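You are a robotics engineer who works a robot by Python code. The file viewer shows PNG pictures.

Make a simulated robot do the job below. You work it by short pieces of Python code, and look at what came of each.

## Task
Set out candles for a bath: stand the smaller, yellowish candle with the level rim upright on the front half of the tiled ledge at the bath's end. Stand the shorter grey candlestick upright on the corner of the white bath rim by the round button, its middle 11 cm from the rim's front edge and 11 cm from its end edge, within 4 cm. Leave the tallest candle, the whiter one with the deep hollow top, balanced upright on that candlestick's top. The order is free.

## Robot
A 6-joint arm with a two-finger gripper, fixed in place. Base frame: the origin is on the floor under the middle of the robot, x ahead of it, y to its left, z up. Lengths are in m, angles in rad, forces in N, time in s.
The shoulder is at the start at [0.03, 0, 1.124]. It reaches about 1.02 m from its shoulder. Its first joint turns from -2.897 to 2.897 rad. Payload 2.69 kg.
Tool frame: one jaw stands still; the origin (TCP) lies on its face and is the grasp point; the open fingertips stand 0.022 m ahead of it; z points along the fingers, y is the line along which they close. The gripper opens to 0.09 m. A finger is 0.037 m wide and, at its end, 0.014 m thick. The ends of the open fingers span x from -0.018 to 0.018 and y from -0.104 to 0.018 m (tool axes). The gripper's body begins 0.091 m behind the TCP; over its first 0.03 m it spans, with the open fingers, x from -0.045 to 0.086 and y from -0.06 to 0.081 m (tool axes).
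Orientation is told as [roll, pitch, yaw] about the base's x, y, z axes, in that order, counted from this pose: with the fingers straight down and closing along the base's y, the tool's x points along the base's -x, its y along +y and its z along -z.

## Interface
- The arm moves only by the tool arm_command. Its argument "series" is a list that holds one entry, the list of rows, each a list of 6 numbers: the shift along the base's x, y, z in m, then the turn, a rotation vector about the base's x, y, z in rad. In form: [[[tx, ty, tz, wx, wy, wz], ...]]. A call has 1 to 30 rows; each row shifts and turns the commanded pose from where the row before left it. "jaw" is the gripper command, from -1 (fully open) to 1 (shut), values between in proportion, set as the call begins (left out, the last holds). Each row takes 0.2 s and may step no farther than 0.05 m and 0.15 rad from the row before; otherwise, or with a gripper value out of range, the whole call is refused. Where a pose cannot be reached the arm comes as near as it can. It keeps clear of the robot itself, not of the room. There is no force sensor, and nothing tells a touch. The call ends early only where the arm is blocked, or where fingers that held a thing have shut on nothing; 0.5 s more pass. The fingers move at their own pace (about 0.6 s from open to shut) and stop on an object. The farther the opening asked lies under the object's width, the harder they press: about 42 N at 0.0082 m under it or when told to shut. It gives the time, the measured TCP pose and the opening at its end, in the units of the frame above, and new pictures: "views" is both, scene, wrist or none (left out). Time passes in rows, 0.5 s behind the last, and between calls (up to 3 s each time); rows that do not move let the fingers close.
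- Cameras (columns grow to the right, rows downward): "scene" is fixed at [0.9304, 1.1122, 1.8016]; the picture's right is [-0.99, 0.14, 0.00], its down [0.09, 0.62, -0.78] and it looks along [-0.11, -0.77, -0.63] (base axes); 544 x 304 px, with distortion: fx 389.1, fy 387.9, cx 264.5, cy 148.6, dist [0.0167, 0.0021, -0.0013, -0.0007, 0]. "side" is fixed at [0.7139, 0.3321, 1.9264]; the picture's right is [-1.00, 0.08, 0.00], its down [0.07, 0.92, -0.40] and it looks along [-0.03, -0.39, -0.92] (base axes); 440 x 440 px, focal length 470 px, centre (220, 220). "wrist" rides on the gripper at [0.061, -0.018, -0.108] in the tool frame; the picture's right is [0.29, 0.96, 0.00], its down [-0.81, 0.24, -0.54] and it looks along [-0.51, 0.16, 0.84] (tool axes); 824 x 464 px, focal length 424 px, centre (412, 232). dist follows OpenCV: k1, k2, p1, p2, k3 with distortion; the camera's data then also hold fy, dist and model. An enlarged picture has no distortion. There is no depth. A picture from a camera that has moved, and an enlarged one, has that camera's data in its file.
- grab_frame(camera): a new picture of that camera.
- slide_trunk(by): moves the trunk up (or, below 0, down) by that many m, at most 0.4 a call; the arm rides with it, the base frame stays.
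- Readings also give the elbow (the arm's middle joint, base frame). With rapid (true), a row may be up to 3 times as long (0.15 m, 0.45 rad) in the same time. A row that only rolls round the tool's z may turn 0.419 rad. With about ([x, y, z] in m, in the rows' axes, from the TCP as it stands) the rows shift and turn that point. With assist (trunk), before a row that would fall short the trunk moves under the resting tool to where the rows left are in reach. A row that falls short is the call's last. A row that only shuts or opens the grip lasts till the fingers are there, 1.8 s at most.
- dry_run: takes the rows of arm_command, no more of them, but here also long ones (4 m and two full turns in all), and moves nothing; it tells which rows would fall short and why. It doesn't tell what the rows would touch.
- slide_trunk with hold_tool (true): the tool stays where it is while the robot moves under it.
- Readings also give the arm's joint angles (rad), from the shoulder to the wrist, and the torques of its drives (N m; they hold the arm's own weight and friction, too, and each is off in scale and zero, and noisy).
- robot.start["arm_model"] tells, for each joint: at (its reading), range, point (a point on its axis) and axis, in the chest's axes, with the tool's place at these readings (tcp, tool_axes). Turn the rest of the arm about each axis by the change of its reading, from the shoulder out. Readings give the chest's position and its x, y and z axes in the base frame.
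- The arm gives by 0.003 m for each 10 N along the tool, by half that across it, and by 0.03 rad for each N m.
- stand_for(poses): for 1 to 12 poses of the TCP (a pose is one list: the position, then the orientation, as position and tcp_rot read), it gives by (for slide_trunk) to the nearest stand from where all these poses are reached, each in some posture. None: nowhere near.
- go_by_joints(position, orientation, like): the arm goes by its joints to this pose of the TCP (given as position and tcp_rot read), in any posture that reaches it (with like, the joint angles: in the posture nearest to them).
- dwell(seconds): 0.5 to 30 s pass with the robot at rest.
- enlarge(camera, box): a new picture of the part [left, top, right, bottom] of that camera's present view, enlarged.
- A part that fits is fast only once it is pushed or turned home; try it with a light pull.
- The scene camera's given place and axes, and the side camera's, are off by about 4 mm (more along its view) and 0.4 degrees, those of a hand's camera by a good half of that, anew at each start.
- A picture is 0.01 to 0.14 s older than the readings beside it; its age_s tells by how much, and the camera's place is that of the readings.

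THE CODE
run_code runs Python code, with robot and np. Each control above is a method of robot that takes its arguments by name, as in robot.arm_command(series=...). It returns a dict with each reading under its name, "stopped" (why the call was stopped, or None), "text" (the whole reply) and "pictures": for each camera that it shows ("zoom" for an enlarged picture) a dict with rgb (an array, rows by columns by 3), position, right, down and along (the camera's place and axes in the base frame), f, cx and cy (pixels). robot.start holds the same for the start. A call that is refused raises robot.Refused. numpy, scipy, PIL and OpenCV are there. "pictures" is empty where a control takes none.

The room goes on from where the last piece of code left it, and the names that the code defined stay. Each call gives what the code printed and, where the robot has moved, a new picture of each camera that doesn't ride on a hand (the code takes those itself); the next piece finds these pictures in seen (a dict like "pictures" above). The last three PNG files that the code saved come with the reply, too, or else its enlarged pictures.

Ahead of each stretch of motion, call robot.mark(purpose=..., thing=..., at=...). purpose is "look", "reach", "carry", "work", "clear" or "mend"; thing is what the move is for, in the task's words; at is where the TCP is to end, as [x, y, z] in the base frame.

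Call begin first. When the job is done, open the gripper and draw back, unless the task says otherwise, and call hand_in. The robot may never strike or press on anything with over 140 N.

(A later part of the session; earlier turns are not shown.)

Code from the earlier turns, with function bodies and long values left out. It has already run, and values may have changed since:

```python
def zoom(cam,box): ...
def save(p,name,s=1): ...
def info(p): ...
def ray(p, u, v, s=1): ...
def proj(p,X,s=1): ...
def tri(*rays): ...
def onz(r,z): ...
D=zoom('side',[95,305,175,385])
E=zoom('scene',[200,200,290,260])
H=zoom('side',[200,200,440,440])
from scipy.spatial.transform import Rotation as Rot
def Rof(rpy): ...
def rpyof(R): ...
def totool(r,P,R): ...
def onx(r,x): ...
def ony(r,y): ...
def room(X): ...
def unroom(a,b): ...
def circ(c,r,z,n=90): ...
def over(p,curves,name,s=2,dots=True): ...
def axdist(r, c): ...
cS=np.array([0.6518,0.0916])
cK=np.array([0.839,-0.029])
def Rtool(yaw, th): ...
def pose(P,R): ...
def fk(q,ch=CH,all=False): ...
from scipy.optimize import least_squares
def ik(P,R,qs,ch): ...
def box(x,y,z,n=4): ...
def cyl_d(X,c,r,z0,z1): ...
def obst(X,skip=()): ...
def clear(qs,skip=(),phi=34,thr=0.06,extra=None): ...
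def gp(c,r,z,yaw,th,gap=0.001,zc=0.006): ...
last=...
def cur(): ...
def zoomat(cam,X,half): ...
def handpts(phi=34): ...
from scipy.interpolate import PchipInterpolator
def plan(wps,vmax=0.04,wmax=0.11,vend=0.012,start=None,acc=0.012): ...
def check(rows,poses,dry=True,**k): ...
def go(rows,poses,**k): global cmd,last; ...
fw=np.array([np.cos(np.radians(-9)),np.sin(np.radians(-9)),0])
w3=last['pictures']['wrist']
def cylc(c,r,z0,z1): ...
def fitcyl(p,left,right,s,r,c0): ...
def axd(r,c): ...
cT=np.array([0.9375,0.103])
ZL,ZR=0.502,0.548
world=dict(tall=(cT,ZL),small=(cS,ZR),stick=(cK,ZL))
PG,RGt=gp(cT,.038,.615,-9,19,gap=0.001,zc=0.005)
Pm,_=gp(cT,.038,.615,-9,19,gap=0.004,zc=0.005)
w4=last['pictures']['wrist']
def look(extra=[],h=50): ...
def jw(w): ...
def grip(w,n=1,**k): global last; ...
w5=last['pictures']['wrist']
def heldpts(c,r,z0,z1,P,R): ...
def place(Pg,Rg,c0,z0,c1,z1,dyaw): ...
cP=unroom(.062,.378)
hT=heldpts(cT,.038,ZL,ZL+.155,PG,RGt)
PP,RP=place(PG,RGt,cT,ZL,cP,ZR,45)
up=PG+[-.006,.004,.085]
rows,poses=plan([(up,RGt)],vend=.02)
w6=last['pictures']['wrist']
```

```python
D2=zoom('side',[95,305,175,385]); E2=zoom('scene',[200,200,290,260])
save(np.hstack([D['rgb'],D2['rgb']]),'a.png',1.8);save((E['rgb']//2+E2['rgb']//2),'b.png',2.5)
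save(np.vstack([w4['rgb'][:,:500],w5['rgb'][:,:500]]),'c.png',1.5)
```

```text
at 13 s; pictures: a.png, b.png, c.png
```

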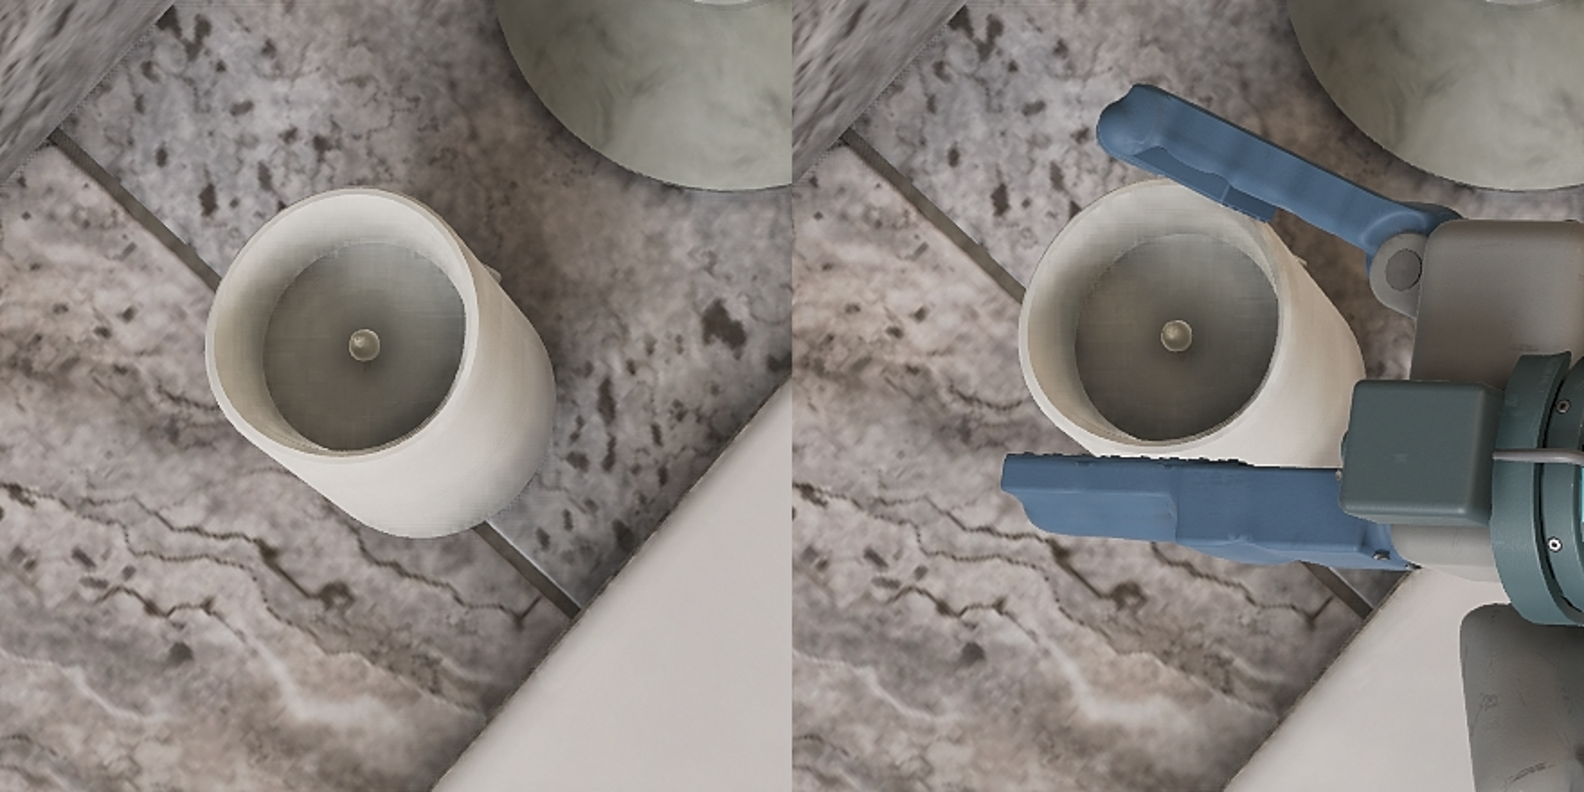

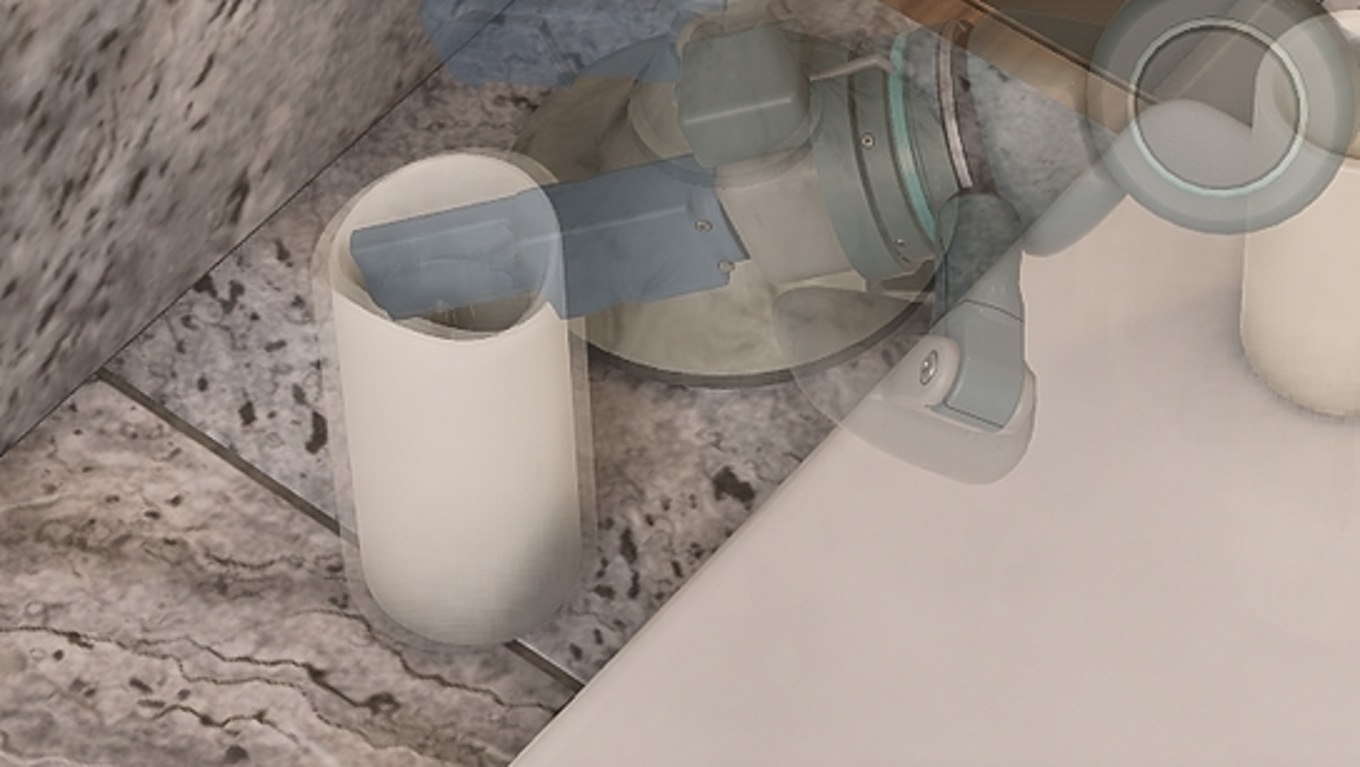

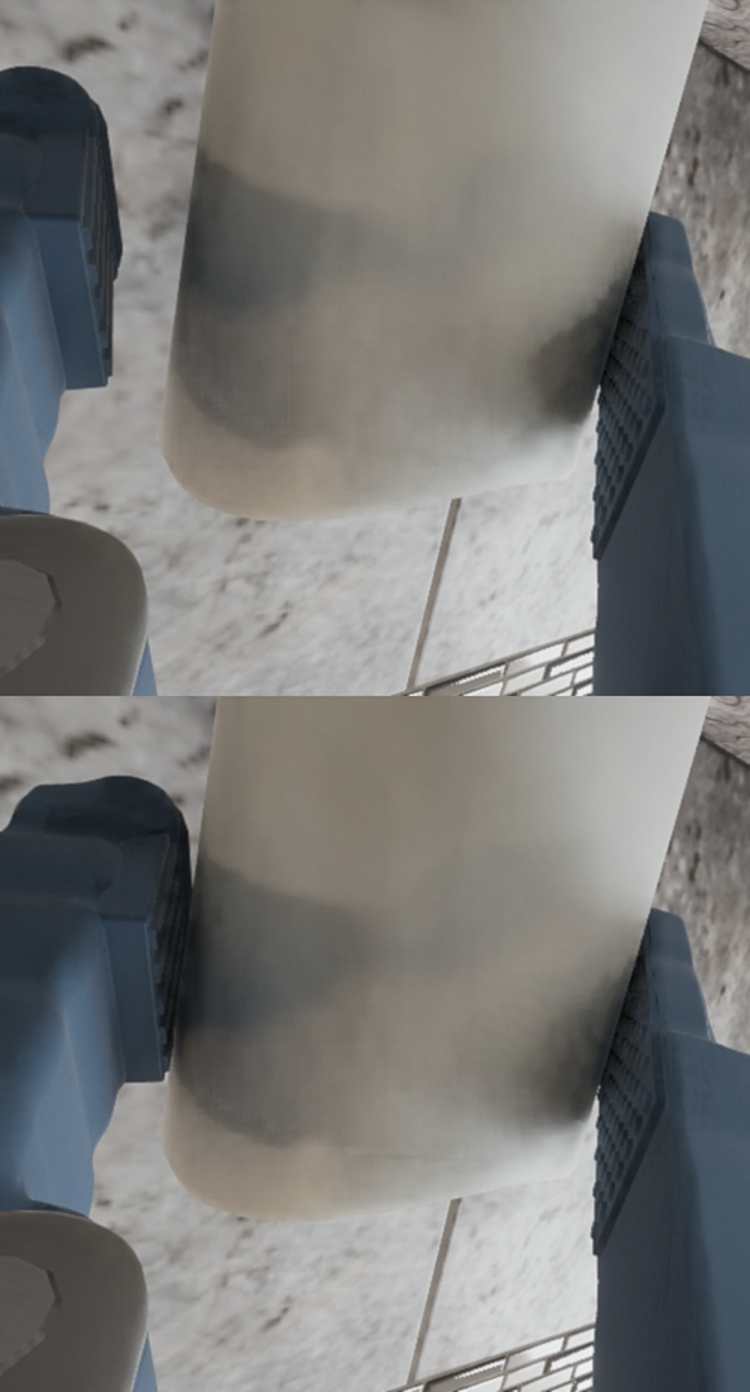

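```python
def fitc(obs,c0,r0):
    def f(x): return [abs(axd(ray(p,*uv,s),x[:2]))-x[2] for p,uvs,s in obs for uv in uvs]
    z=least_squares(f,np.r_[c0,r0]);return z.x,z.fun
print(fitc([(w3,[(313,20),(289,180),(655,5),(595,236)],1.5),(w4,[(214,5),(166,400),(708,5),(647,215)],1.5)],cT,.038))
for rr in(.0375,.038,.0385): print(fitcyl(w4,[(214,5),(166,400)],[(708,5),(647,215)],1.5,rr,cT))
dT=onz(ray(D2,1176-792,336,1.8),.61)-onz(ray(D,364,345,1.8),.61);print(dT)
```

```text
(array([0.9354, 0.1035, 0.0381]), array([ 0.0003, -0.0002, -0.0004,  0.0003,  0.0003, -0.0004,  0.0001,
       -0.    ]))
(array([0.9335, 0.1042]), array([ 0.0003, -0.0003,  0.0001, -0.0001]))
(array([0.9351, 0.1037]), array([ 0.0003, -0.0003,  0.0001, -0.0001]))
(array([0.9367, 0.1032]), array([ 0.0003, -0.0003,  0.0001, -0.0001]))
[-0.0056 -0.002   0.    ]
at 13 s; pictures: none, as the robot has not moved
```

```python
cT=np.array([0.9298,0.1017]);world['tall']=(cT,ZL)
cmd=cur()
PG,RGt=gp(cT,.038,.607,-10,19,gap=0.0005,zc=-0.005)
Pm,_=gp(cT,.038,.655,-10,19,gap=0.004,zc=0.006)
Pn,_=gp(cT,.038,.62,-10,19,gap=0.003,zc=0.001)
rows,poses=plan([(Pm,RGt),(Pn,RGt),(PG,RGt)],vend=0.006,acc=.005);check(rows,poses)
robot.mark(purpose='mend',thing='tallest candle',at=[float(x) for x in PG])
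go(rows,poses,jaw=-1,views='wrist');w4=last['pictures']['wrist']
s4,c4=look();over(w4,cylc(cT,.038,.6,.647),'c.png',1.5)
```

```text
8 rows; ikerr 0.0 qend [-0.25  1.55  0.    0.74  0.88 -0.53 -0.66] maxdq [0.   0.04 0.   0.04 0.01 0.01 0.01] q5 -0.56 -0.53
{('fix', 'tall'): (0.001, 8), ('fix', 'rim'): (0.053, 8), ('mov', 'tall'): (0.003, 7), ('mov', 'stick'): (0.058, 8), ('body', 'tall'): (0.037, 8), ('body', 'small'): (0.042, 4), ('body', 'rim'): (0.012, 8), ('body', 'ledge'): (0.058, 8), ('wrist', 'small'): (0.022, 8), ('fore', 'small'): (0.028, 8)}
every row is in reach
t: 16.0
position: [0.942, 0.1402, 0.6076]
tcp_rot: [-0.014, -1.237, -0.152]
grip_width: 0.09
joint angles: [-0.253, 1.531, 0.0, 0.78, 0.846, -0.543, -0.627]
joint torques: [-0.39, -51.55, 0.1, -9.35, -0.55, -1.23, -0.13]
elbow: [0.4252, 0.1016, 0.9108]
joints allow a turn about the tool's z of: [3.665, -2.269]
trunk travel left (down, up): [-0.005, 0.535]
chest position: [0.0041, 0.0006, 0.9349]
chest axes: [[1.0, 0.0, -0.0044], [0.0, 1.0, -0.001], [0.0044, 0.001, 1.0]]
stopped: None err [0.0009 0.0014 0.0006] [-0.0042  0.0029  0.0093]
at 16 s; pictures: scene, side, a.png, b.png, c.png
```

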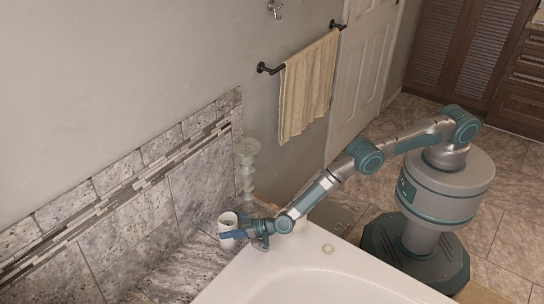

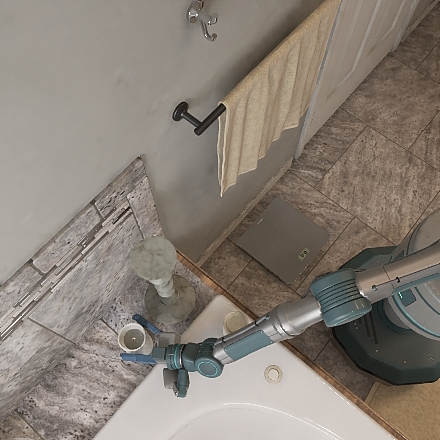

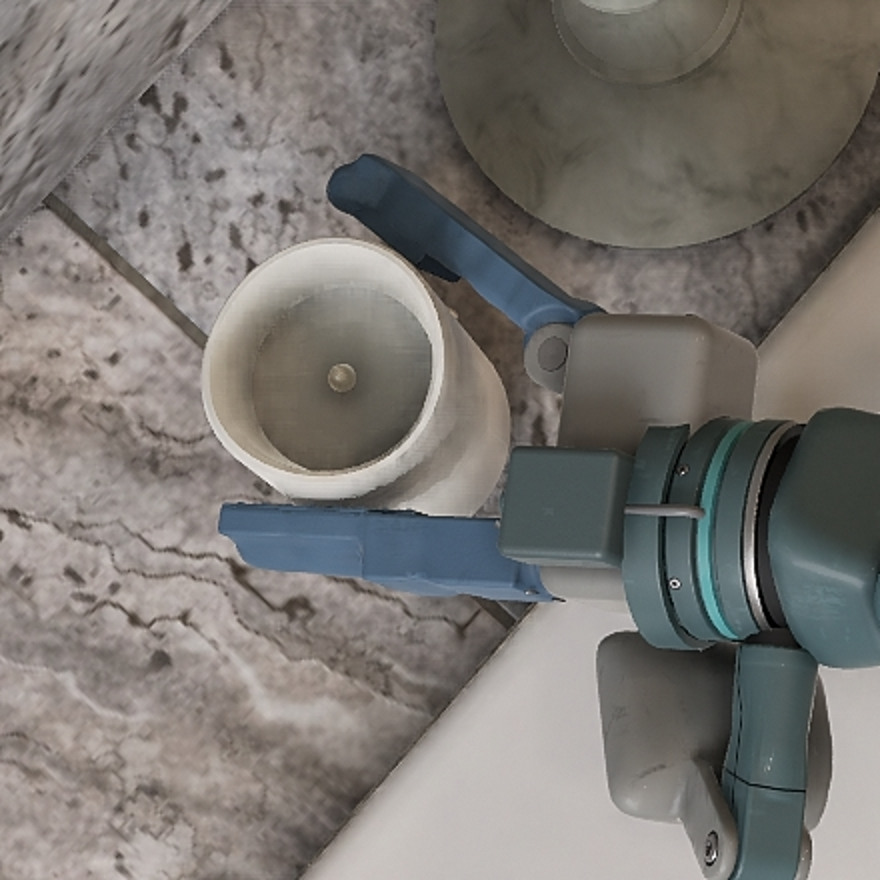

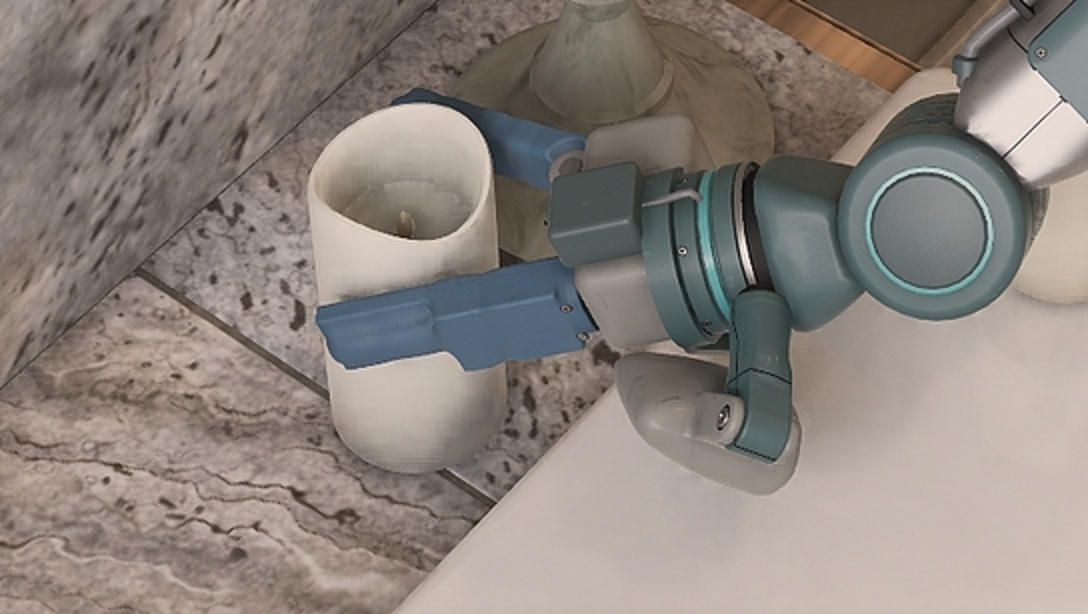

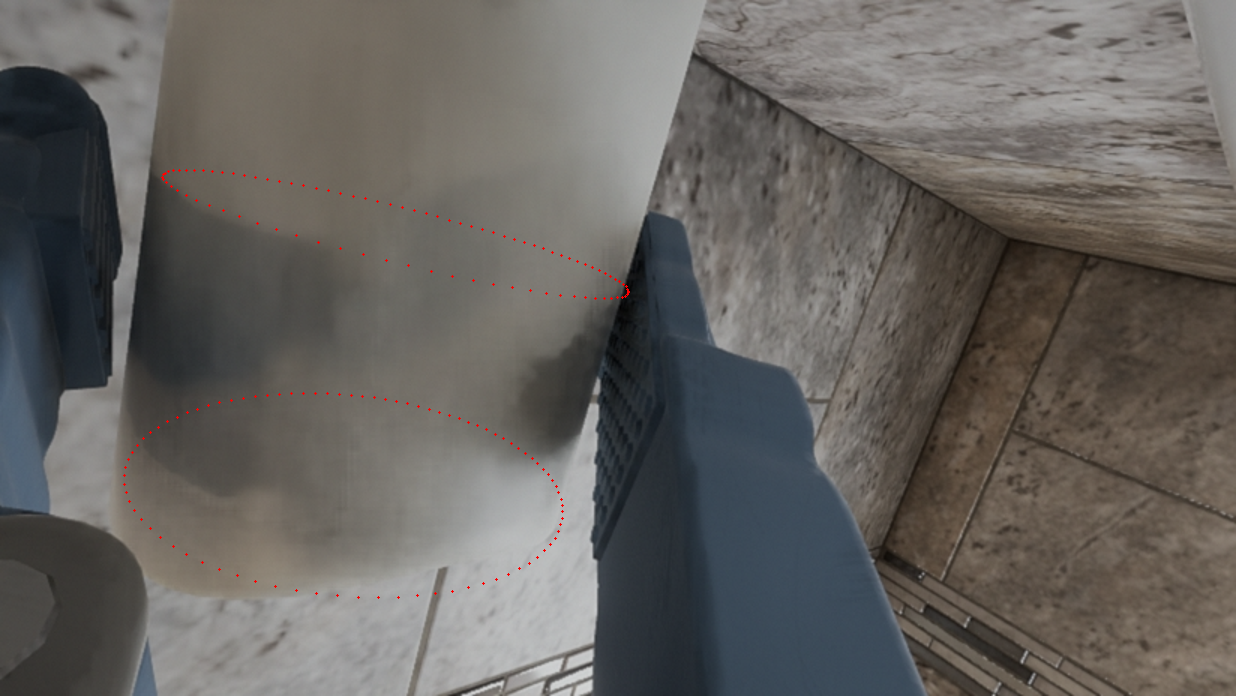

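```python
grip(0.066,n=3,views='wrist');w5=last['pictures']['wrist'];PgT,RgT=cur()
s5,c5=look();save(w4['rgb']//2+w5['rgb']//2,'c.png',1.5)
```

```text
t: 16.9
position: [0.9418, 0.1402, 0.6062]
tcp_rot: [0.014, -1.234, -0.182]
grip_width: 0.0803
joint angles: [-0.251, 1.529, 0.0, 0.782, 0.843, -0.539, -0.616]
joint torques: [-0.98, -50.3, 0.19, -8.95, -0.82, -0.82, -0.12]
elbow: [0.4249, 0.1016, 0.9129]
joints allow a turn about the tool's z of: [3.665, -2.269]
trunk travel left (down, up): [-0.005, 0.535]
chest position: [0.0039, 0.0005, 0.9349]
chest axes: [[1.0, 0.0, -0.0042], [0.0, 1.0, -0.0009], [0.0042, 0.0009, 1.0]] None
at 17 s; pictures: scene, side, a.png, b.png, c.png
```

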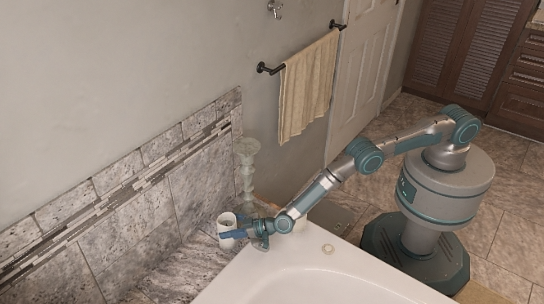

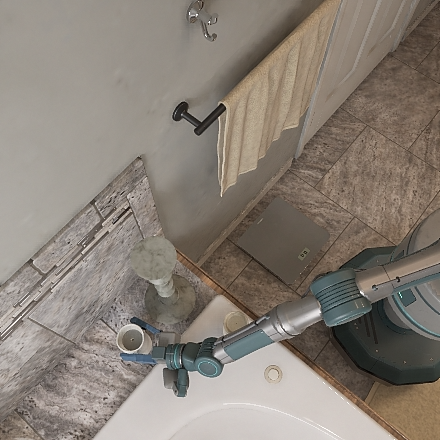

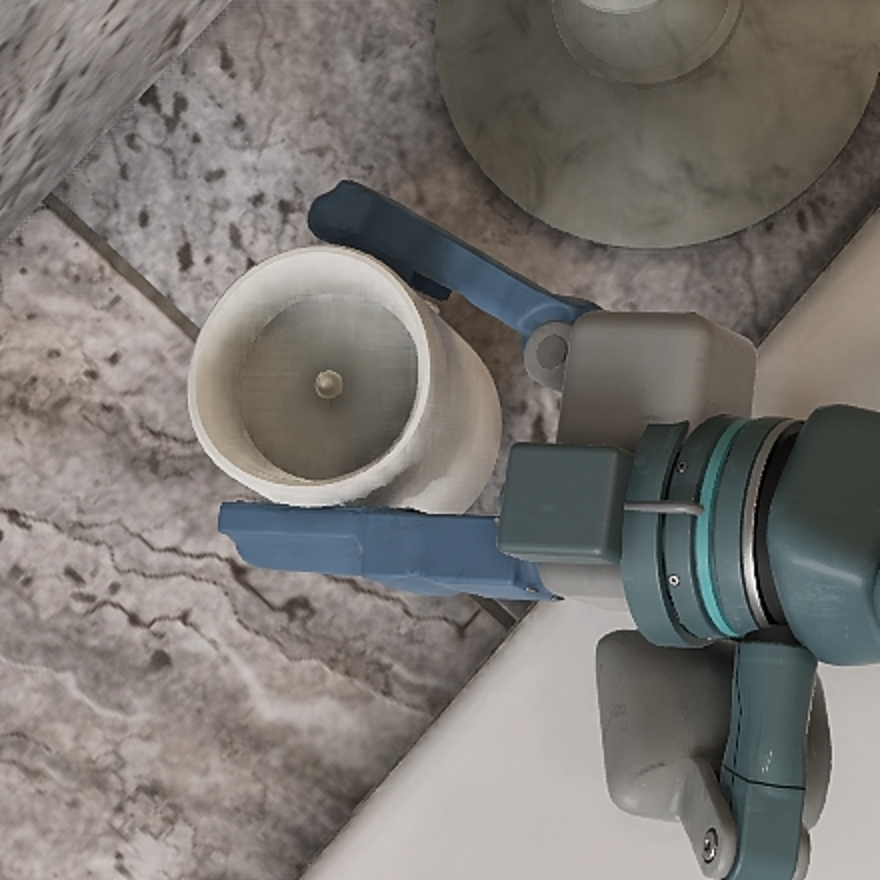

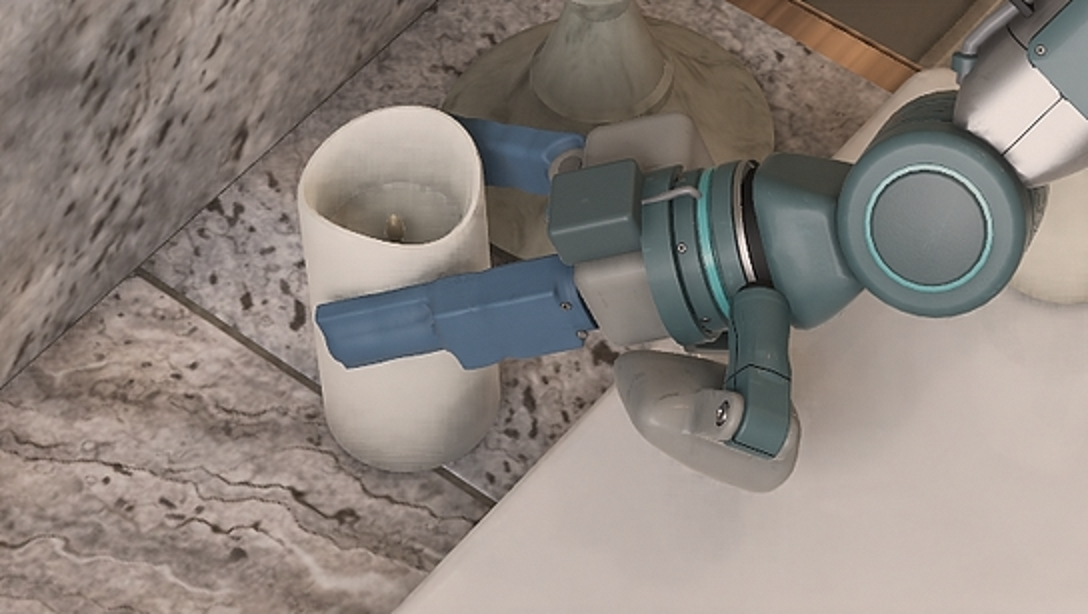

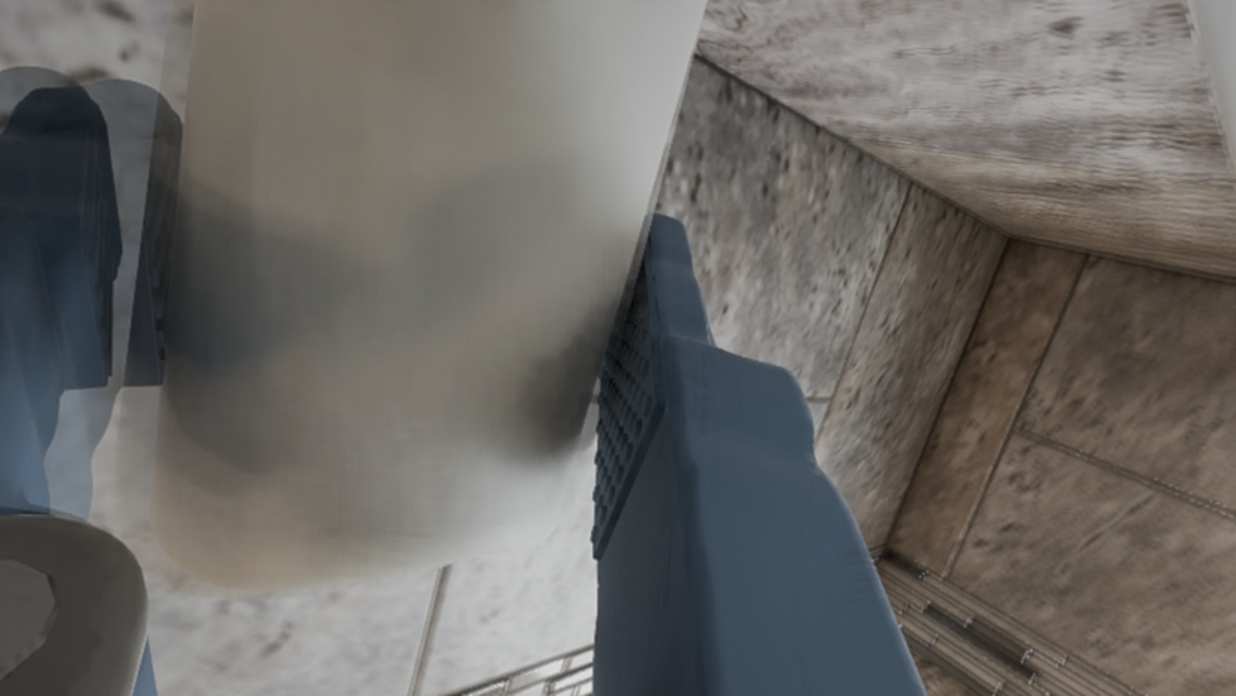

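```python
PP,RP=place(PG,RGt,cT,ZL,cP,ZR,45)
robot.mark(purpose='carry',thing='tallest candle',at=[float(x) for x in PP])
rows=[[0,0,.004,0,0,0]]*3
go(rows,[(PG+[0,0,.012],RGt)],views='wrist');w6=last['pictures']['wrist']
s6,c6=look();save(w6['rgb']//2+w5['rgb']//2,'c.png',1.5)
```

```text
t: 18.2
position: [0.9413, 0.1403, 0.6198]
tcp_rot: [0.008, -1.233, -0.183]
grip_width: 0.0803
joint angles: [-0.255, 1.497, 0.0, 0.817, 0.855, -0.546, -0.625]
joint torques: [0.1, -56.44, 0.1, -10.33, -1.71, -2.04, 0.06]
elbow: [0.4285, 0.1039, 0.9289]
joints allow a turn about the tool's z of: [3.665, -2.269]
trunk travel left (down, up): [-0.005, 0.535]
chest position: [0.0047, 0.001, 0.9346]
chest axes: [[1.0, 0.0, -0.0049], [0.0, 1.0, -0.001], [0.0049, 0.001, 1.0]]
stopped: None err [0.0002 0.0015 0.0008] [ 0.0037  0.0056 -0.0009]
at 18 s; pictures: scene, side, a.png, b.png, c.png
```

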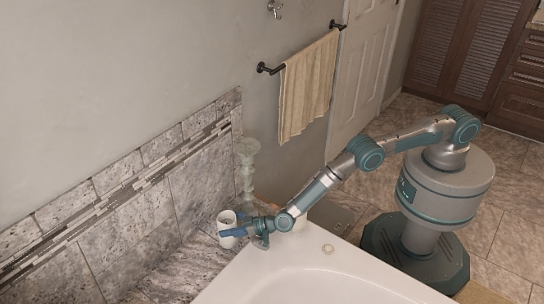

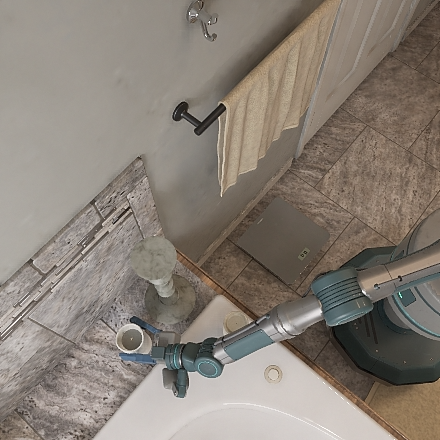

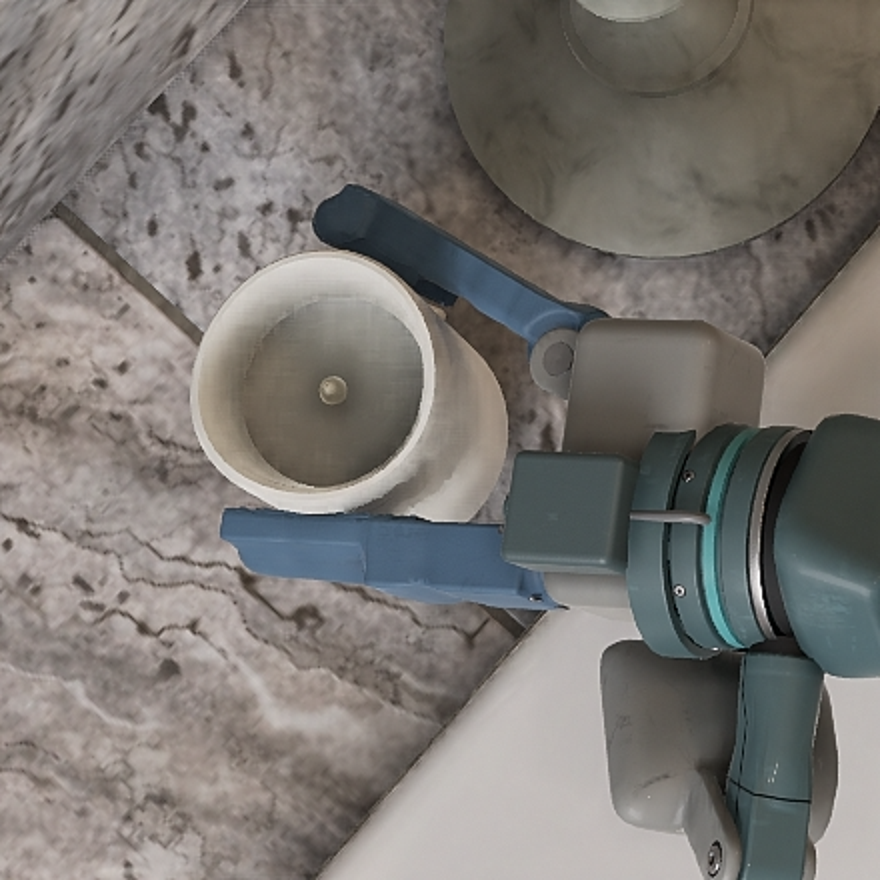

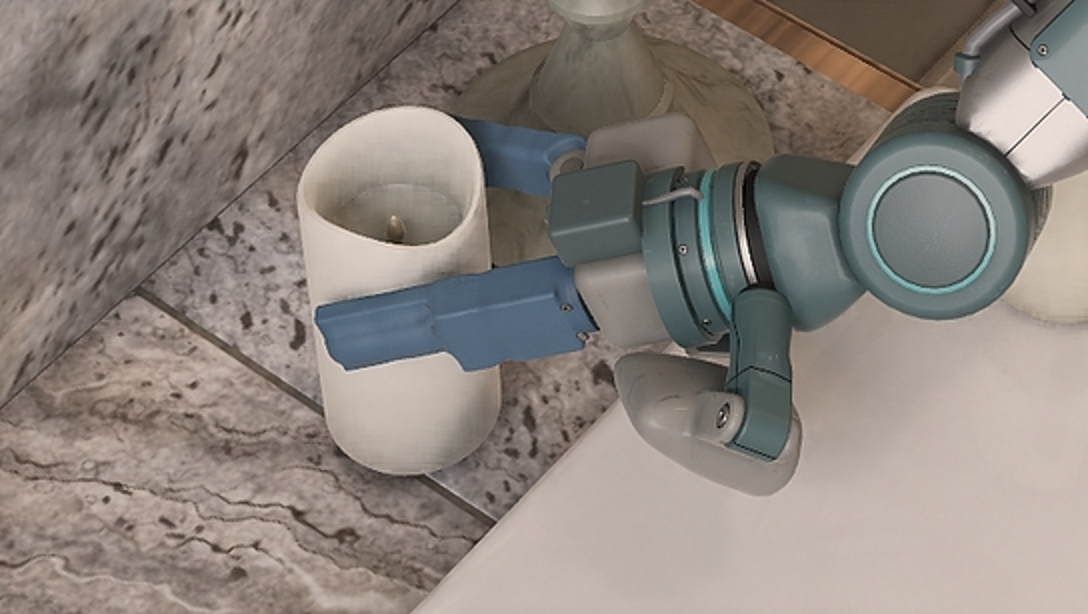

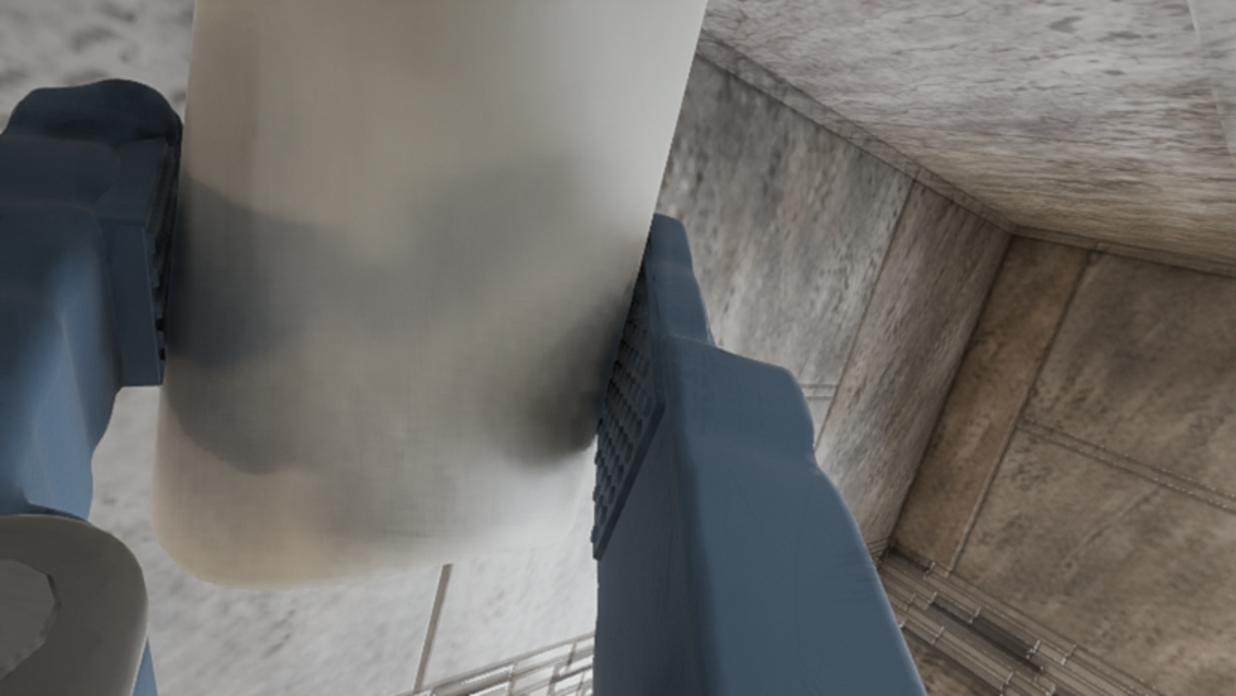

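```python
cTn=np.array([0.934,0.103]);cP=unroom(.066,.378)
PP,RP=place(PG,RGt,cTn,ZL,cP,ZR,42);print(cP,PP)
hT=heldpts(cTn,.038,ZL,ZL+.155,PG,RGt)
def Rz(d): return Rot.from_euler('z',d,degrees=True).as_matrix()
wps=[(np.array([.938,.146,.675]),RGt),(np.array([.87,.215,.695]),RGt),(np.array([.70,.275,.695]),Rz(8)@RGt),(np.array([.53,.30,.69]),Rz(30)@RGt),(PP+[0,0,.012],RP)]
rows,poses=plan(wps,vmax=.03,acc=.004,vend=.006);check(rows,poses,skip=('tall',),extra=hT,phi=28)
print(np.array(rows)[:,:3].round(3))
```

```text
[0.4647 0.2798] [0.4461 0.3112 0.653 ]
26 rows; ikerr 0.0 qend [-0.7   1.02  0.    2.41  0.14 -1.53  0.04] maxdq [0.04 0.05 0.   0.1  0.08 0.06 0.06] q5 -1.53 -0.54
{('mov', 'small'): (0.058, 14), ('body', 'small'): (0.045, 0), ('body', 'rim'): (0.024, 0), ('held', 'stick'): (0.047, 0), ('held', 'rim'): (0.012, 26), ('held', 'ledge'): (0.012, 0), ('wrist', 'small'): (0.026, 0), ('fore', 'small'): (0.035, 0)}
every row is in reach
[[-0.     0.     0.012]
 [-0.     0.001  0.016]
 [-0.001  0.003  0.019]
 [-0.008  0.012  0.016]
 [-0.017  0.02   0.007]
 [-0.02   0.021  0.004]
 [-0.023  0.018  0.002]
 [-0.026  0.014  0.   ]
 [-0.027  0.012  0.   ]
 [-0.027  0.01   0.   ]
 [-0.028  0.009  0.   ]
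 [-0.028  0.008  0.   ]
 [-0.028  0.007  0.   ]
 [-0.029  0.006 -0.   ]
 [-0.029  0.005 -0.   ]
 [-0.029  0.004 -0.001]
 [-0.029  0.004 -0.001]
 [-0.027  0.003 -0.001]
 [-0.025  0.003 -0.001]
 [-0.022  0.003 -0.002]
 [-0.019  0.003 -0.004]
 [-0.016  0.002 -0.005]
 [-0.013  0.002 -0.005]
 [-0.01   0.001 -0.004]
 [-0.008  0.001 -0.003]
 [-0.005  0.001 -0.002]]
at 18 s; pictures: scene, side
```

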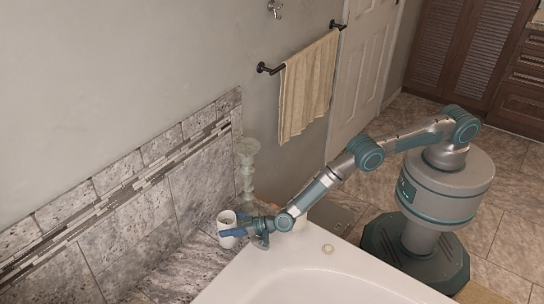

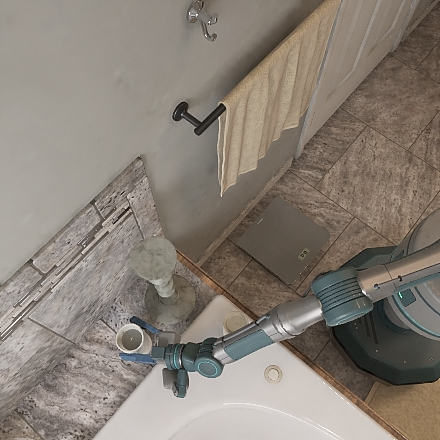

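```python
def plan(wps,vmax=0.04,wmax=0.11,vend=0.012,start=None,acc=0.012,v0=0.012):
    P,R=start or cmd
    Ps=np.array([P]+[w[0] for w in wps]);rv=np.array([np.zeros(3)]+[Rot.from_matrix(w[1]@R.T).as_rotvec() for w in wps])
    seg=np.maximum(np.linalg.norm(np.diff(Ps,axis=0),axis=1),np.linalg.norm(np.diff(rv,axis=0),axis=1)*vmax/wmax)
    s=np.r_[0,np.cumsum(seg)];f=PchipInterpolator(s,np.c_[Ps,rv])
    ss=np.linspace(0,s[-1],600);Y=f(ss);dY=np.diff(Y,axis=0)
    L=np.r_[0,np.cumsum(np.maximum(np.linalg.norm(dY[:,:3],axis=1),np.linalg.norm(dY[:,3:],axis=1)*vmax/wmax))]
    for n in range(1,80):
        i=np.arange(n);v=np.minimum(np.minimum(v0+acc*i,vend+acc*0.7*(n-1-i)),vmax)
        if v.sum()>=L[-1]: break
    Y=f(np.interp(np.r_[0,np.cumsum(v)]/v.sum()*L[-1],L,ss))
    poses=[(y[:3],Rot.from_rotvec(y[3:]).as_matrix()@R) for y in Y]
    rows=[[float(x) for x in np.r_[b[0]-a[0],Rot.from_matrix(b[1]@a[1].T).as_rotvec()]] for a,b in zip(poses,poses[1:])]
    return rows,poses
wps=[(np.array([.938,.146,.675]),RGt),(np.array([.87,.21,.69]),RGt),(np.array([.70,.265,.69]),Rz(8)@RGt),(np.array([.50,.303,.688]),Rz(35)@RGt),(PP+[0,0,.012],RP)]
rows,poses=plan(wps,vmax=.03,acc=.004,vend=.006,v0=.005);check(rows,poses,skip=('tall',),extra=hT,phi=28)
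robot.mark(purpose='carry',thing='tallest candle',at=[float(x) for x in PP])
go(rows,poses,views='wrist');w7=last['pictures']['wrist']
s7,c7=look([circ(cP,.038,.544)],60);save(w6['rgb']//2+w7['rgb']//2,'c.png',1.5)
```

```text
27 rows; ikerr 0.0 qend [-0.7   1.02  0.    2.41  0.14 -1.53  0.04] maxdq [0.04 0.04 0.   0.1  0.08 0.06 0.06] q5 -1.53 -0.54
{('mov', 'small'): (0.048, 15), ('body', 'small'): (0.045, 0), ('body', 'rim'): (0.024, 0), ('held', 'stick'): (0.047, 1), ('held', 'rim'): (0.012, 27), ('held', 'ledge'): (0.012, 0), ('wrist', 'small'): (0.026, 0), ('fore', 'small'): (0.035, 0)}
every row is in reach
t: 24.7
position: [0.4478, 0.3116, 0.6657]
tcp_rot: [0.0, -1.233, 0.565]
grip_width: 0.0803
joint angles: [-0.703, 1.014, 0.0, 2.419, 0.131, -1.525, 0.04]
joint torques: [-0.05, -34.71, 0.23, -1.92, 0.11, -2.32, -0.29]
elbow: [0.3087, 0.2362, 1.1163]
joints allow a turn about the tool's z of: [2.967, -2.967]
trunk travel left (down, up): [-0.005, 0.535]
chest position: [0.0031, 0.0011, 0.9355]
chest axes: [[1.0, 0.0, -0.0027], [0.0, 1.0, -0.0018], [0.0027, 0.0018, 1.0]]
stopped: None err [0.0017 0.0004 0.0007] [-0.0033  0.0052  0.0065]
at 25 s; pictures: scene, side, a.png, b.png, c.png
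```

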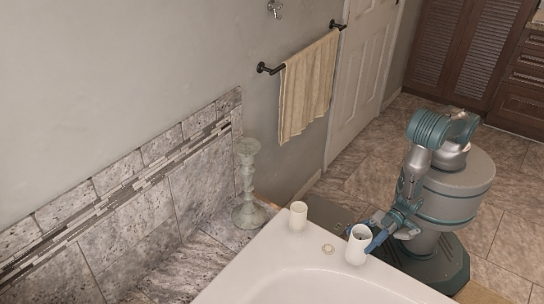

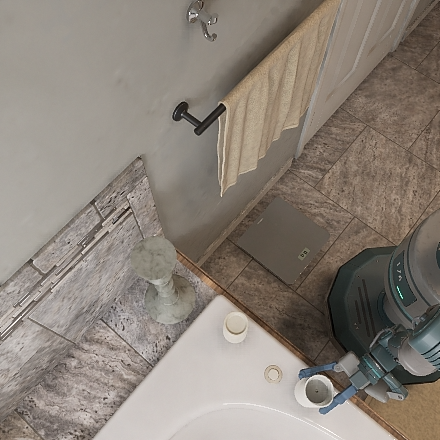

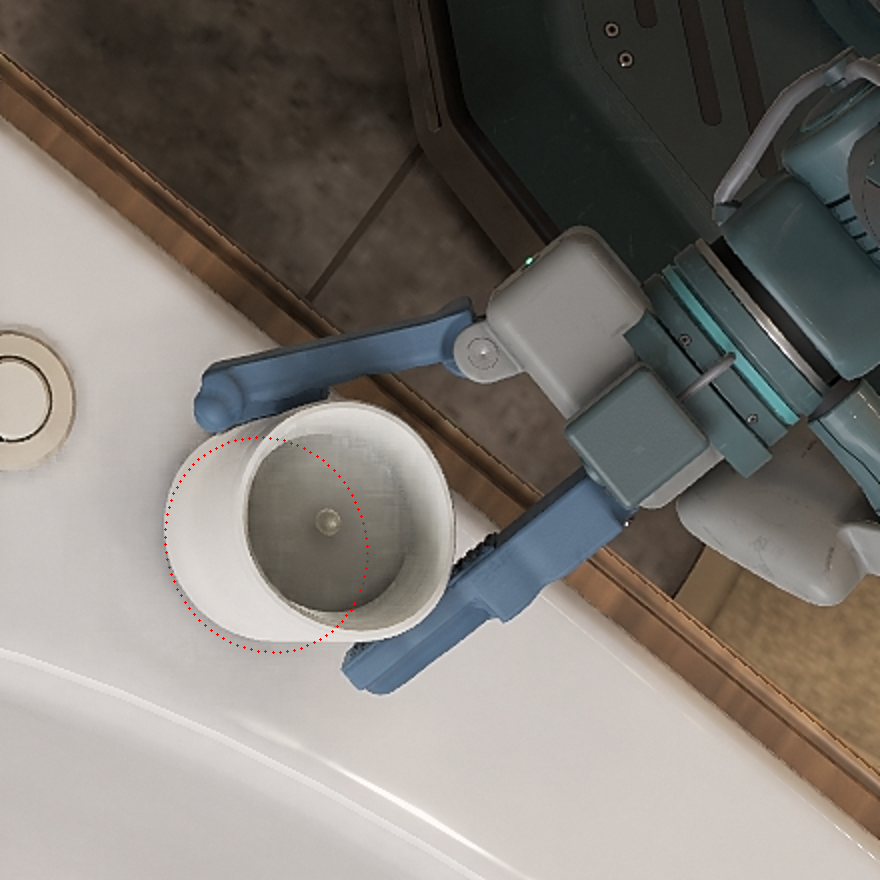

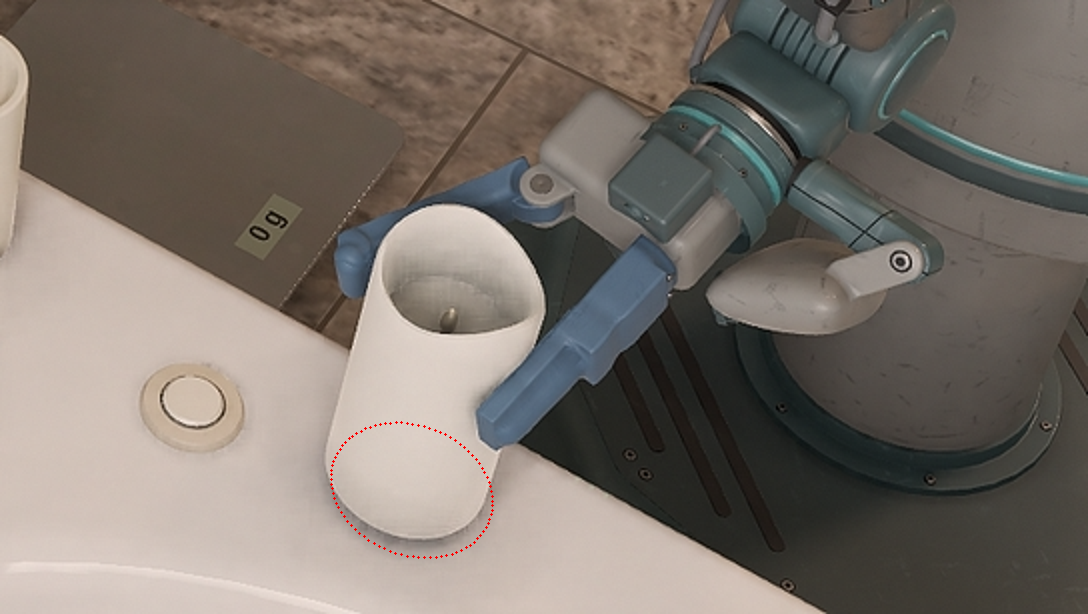

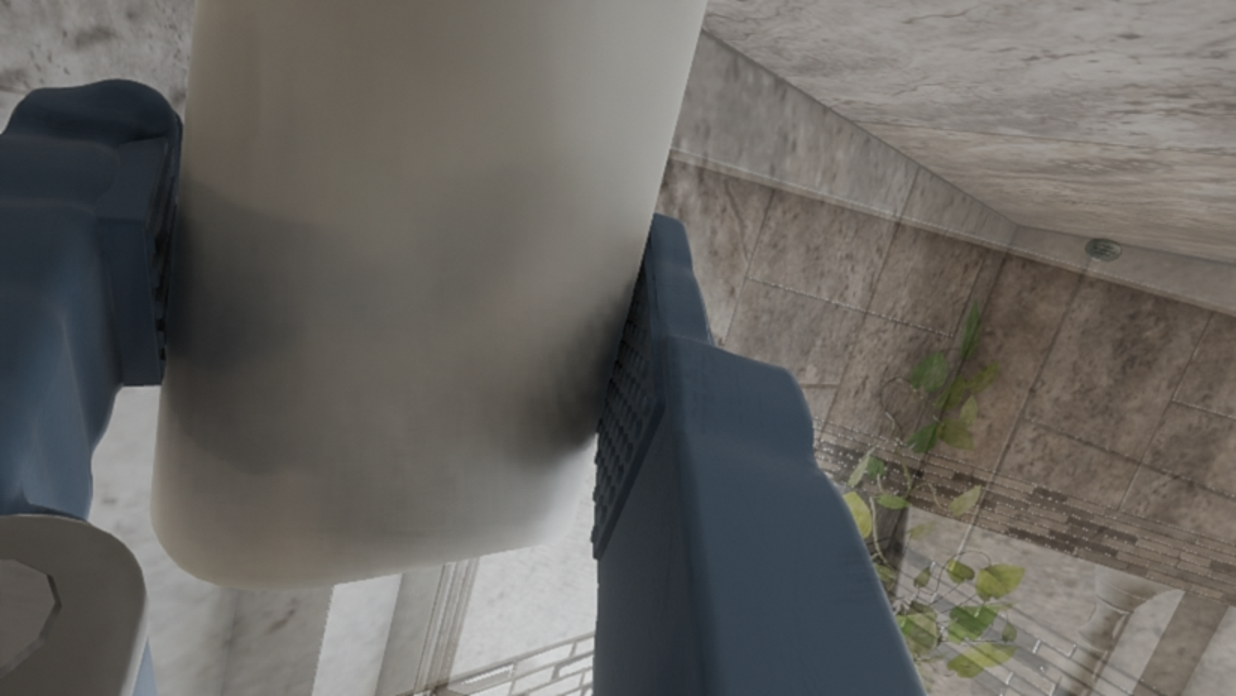

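```python
def dz(steps,**k):
    go([[0,0,float(s),0,0,0] for s in steps],[(cmd[0]+[0,0,sum(steps)],cmd[1])],**k)
far=zoom('wrist',[600,250,824,464]);save(far,'c.png',1.3)
dz([-.005,-.004,-.003])
s8,c8=look([circ(cP,.038,.544)],60)
```

```text
t: 25.8
position: [0.4463, 0.3124, 0.6568]
tcp_rot: [0.0, -1.242, 0.56]
grip_width: 0.0803
joint angles: [-0.709, 1.047, 0.0, 2.403, 0.138, -1.55, 0.045]
joint torques: [-0.39, -26.26, 0.22, -0.11, -0.24, 0.94, -0.06]
elbow: [0.3112, 0.2429, 1.1021]
joints allow a turn about the tool's z of: [2.967, -2.967]
trunk travel left (down, up): [-0.005, 0.535]
chest position: [0.0016, 0.0013, 0.9353]
chest axes: [[1.0, 0.0, -0.0018], [0.0, 1.0, -0.0012], [0.0018, 0.0012, 1.0]]
stopped: None err [0.0002 0.0012 0.0038] [ 0.0015 -0.0024  0.0015]
at 26 s; pictures: scene, side, c.png, a.png, b.png
```

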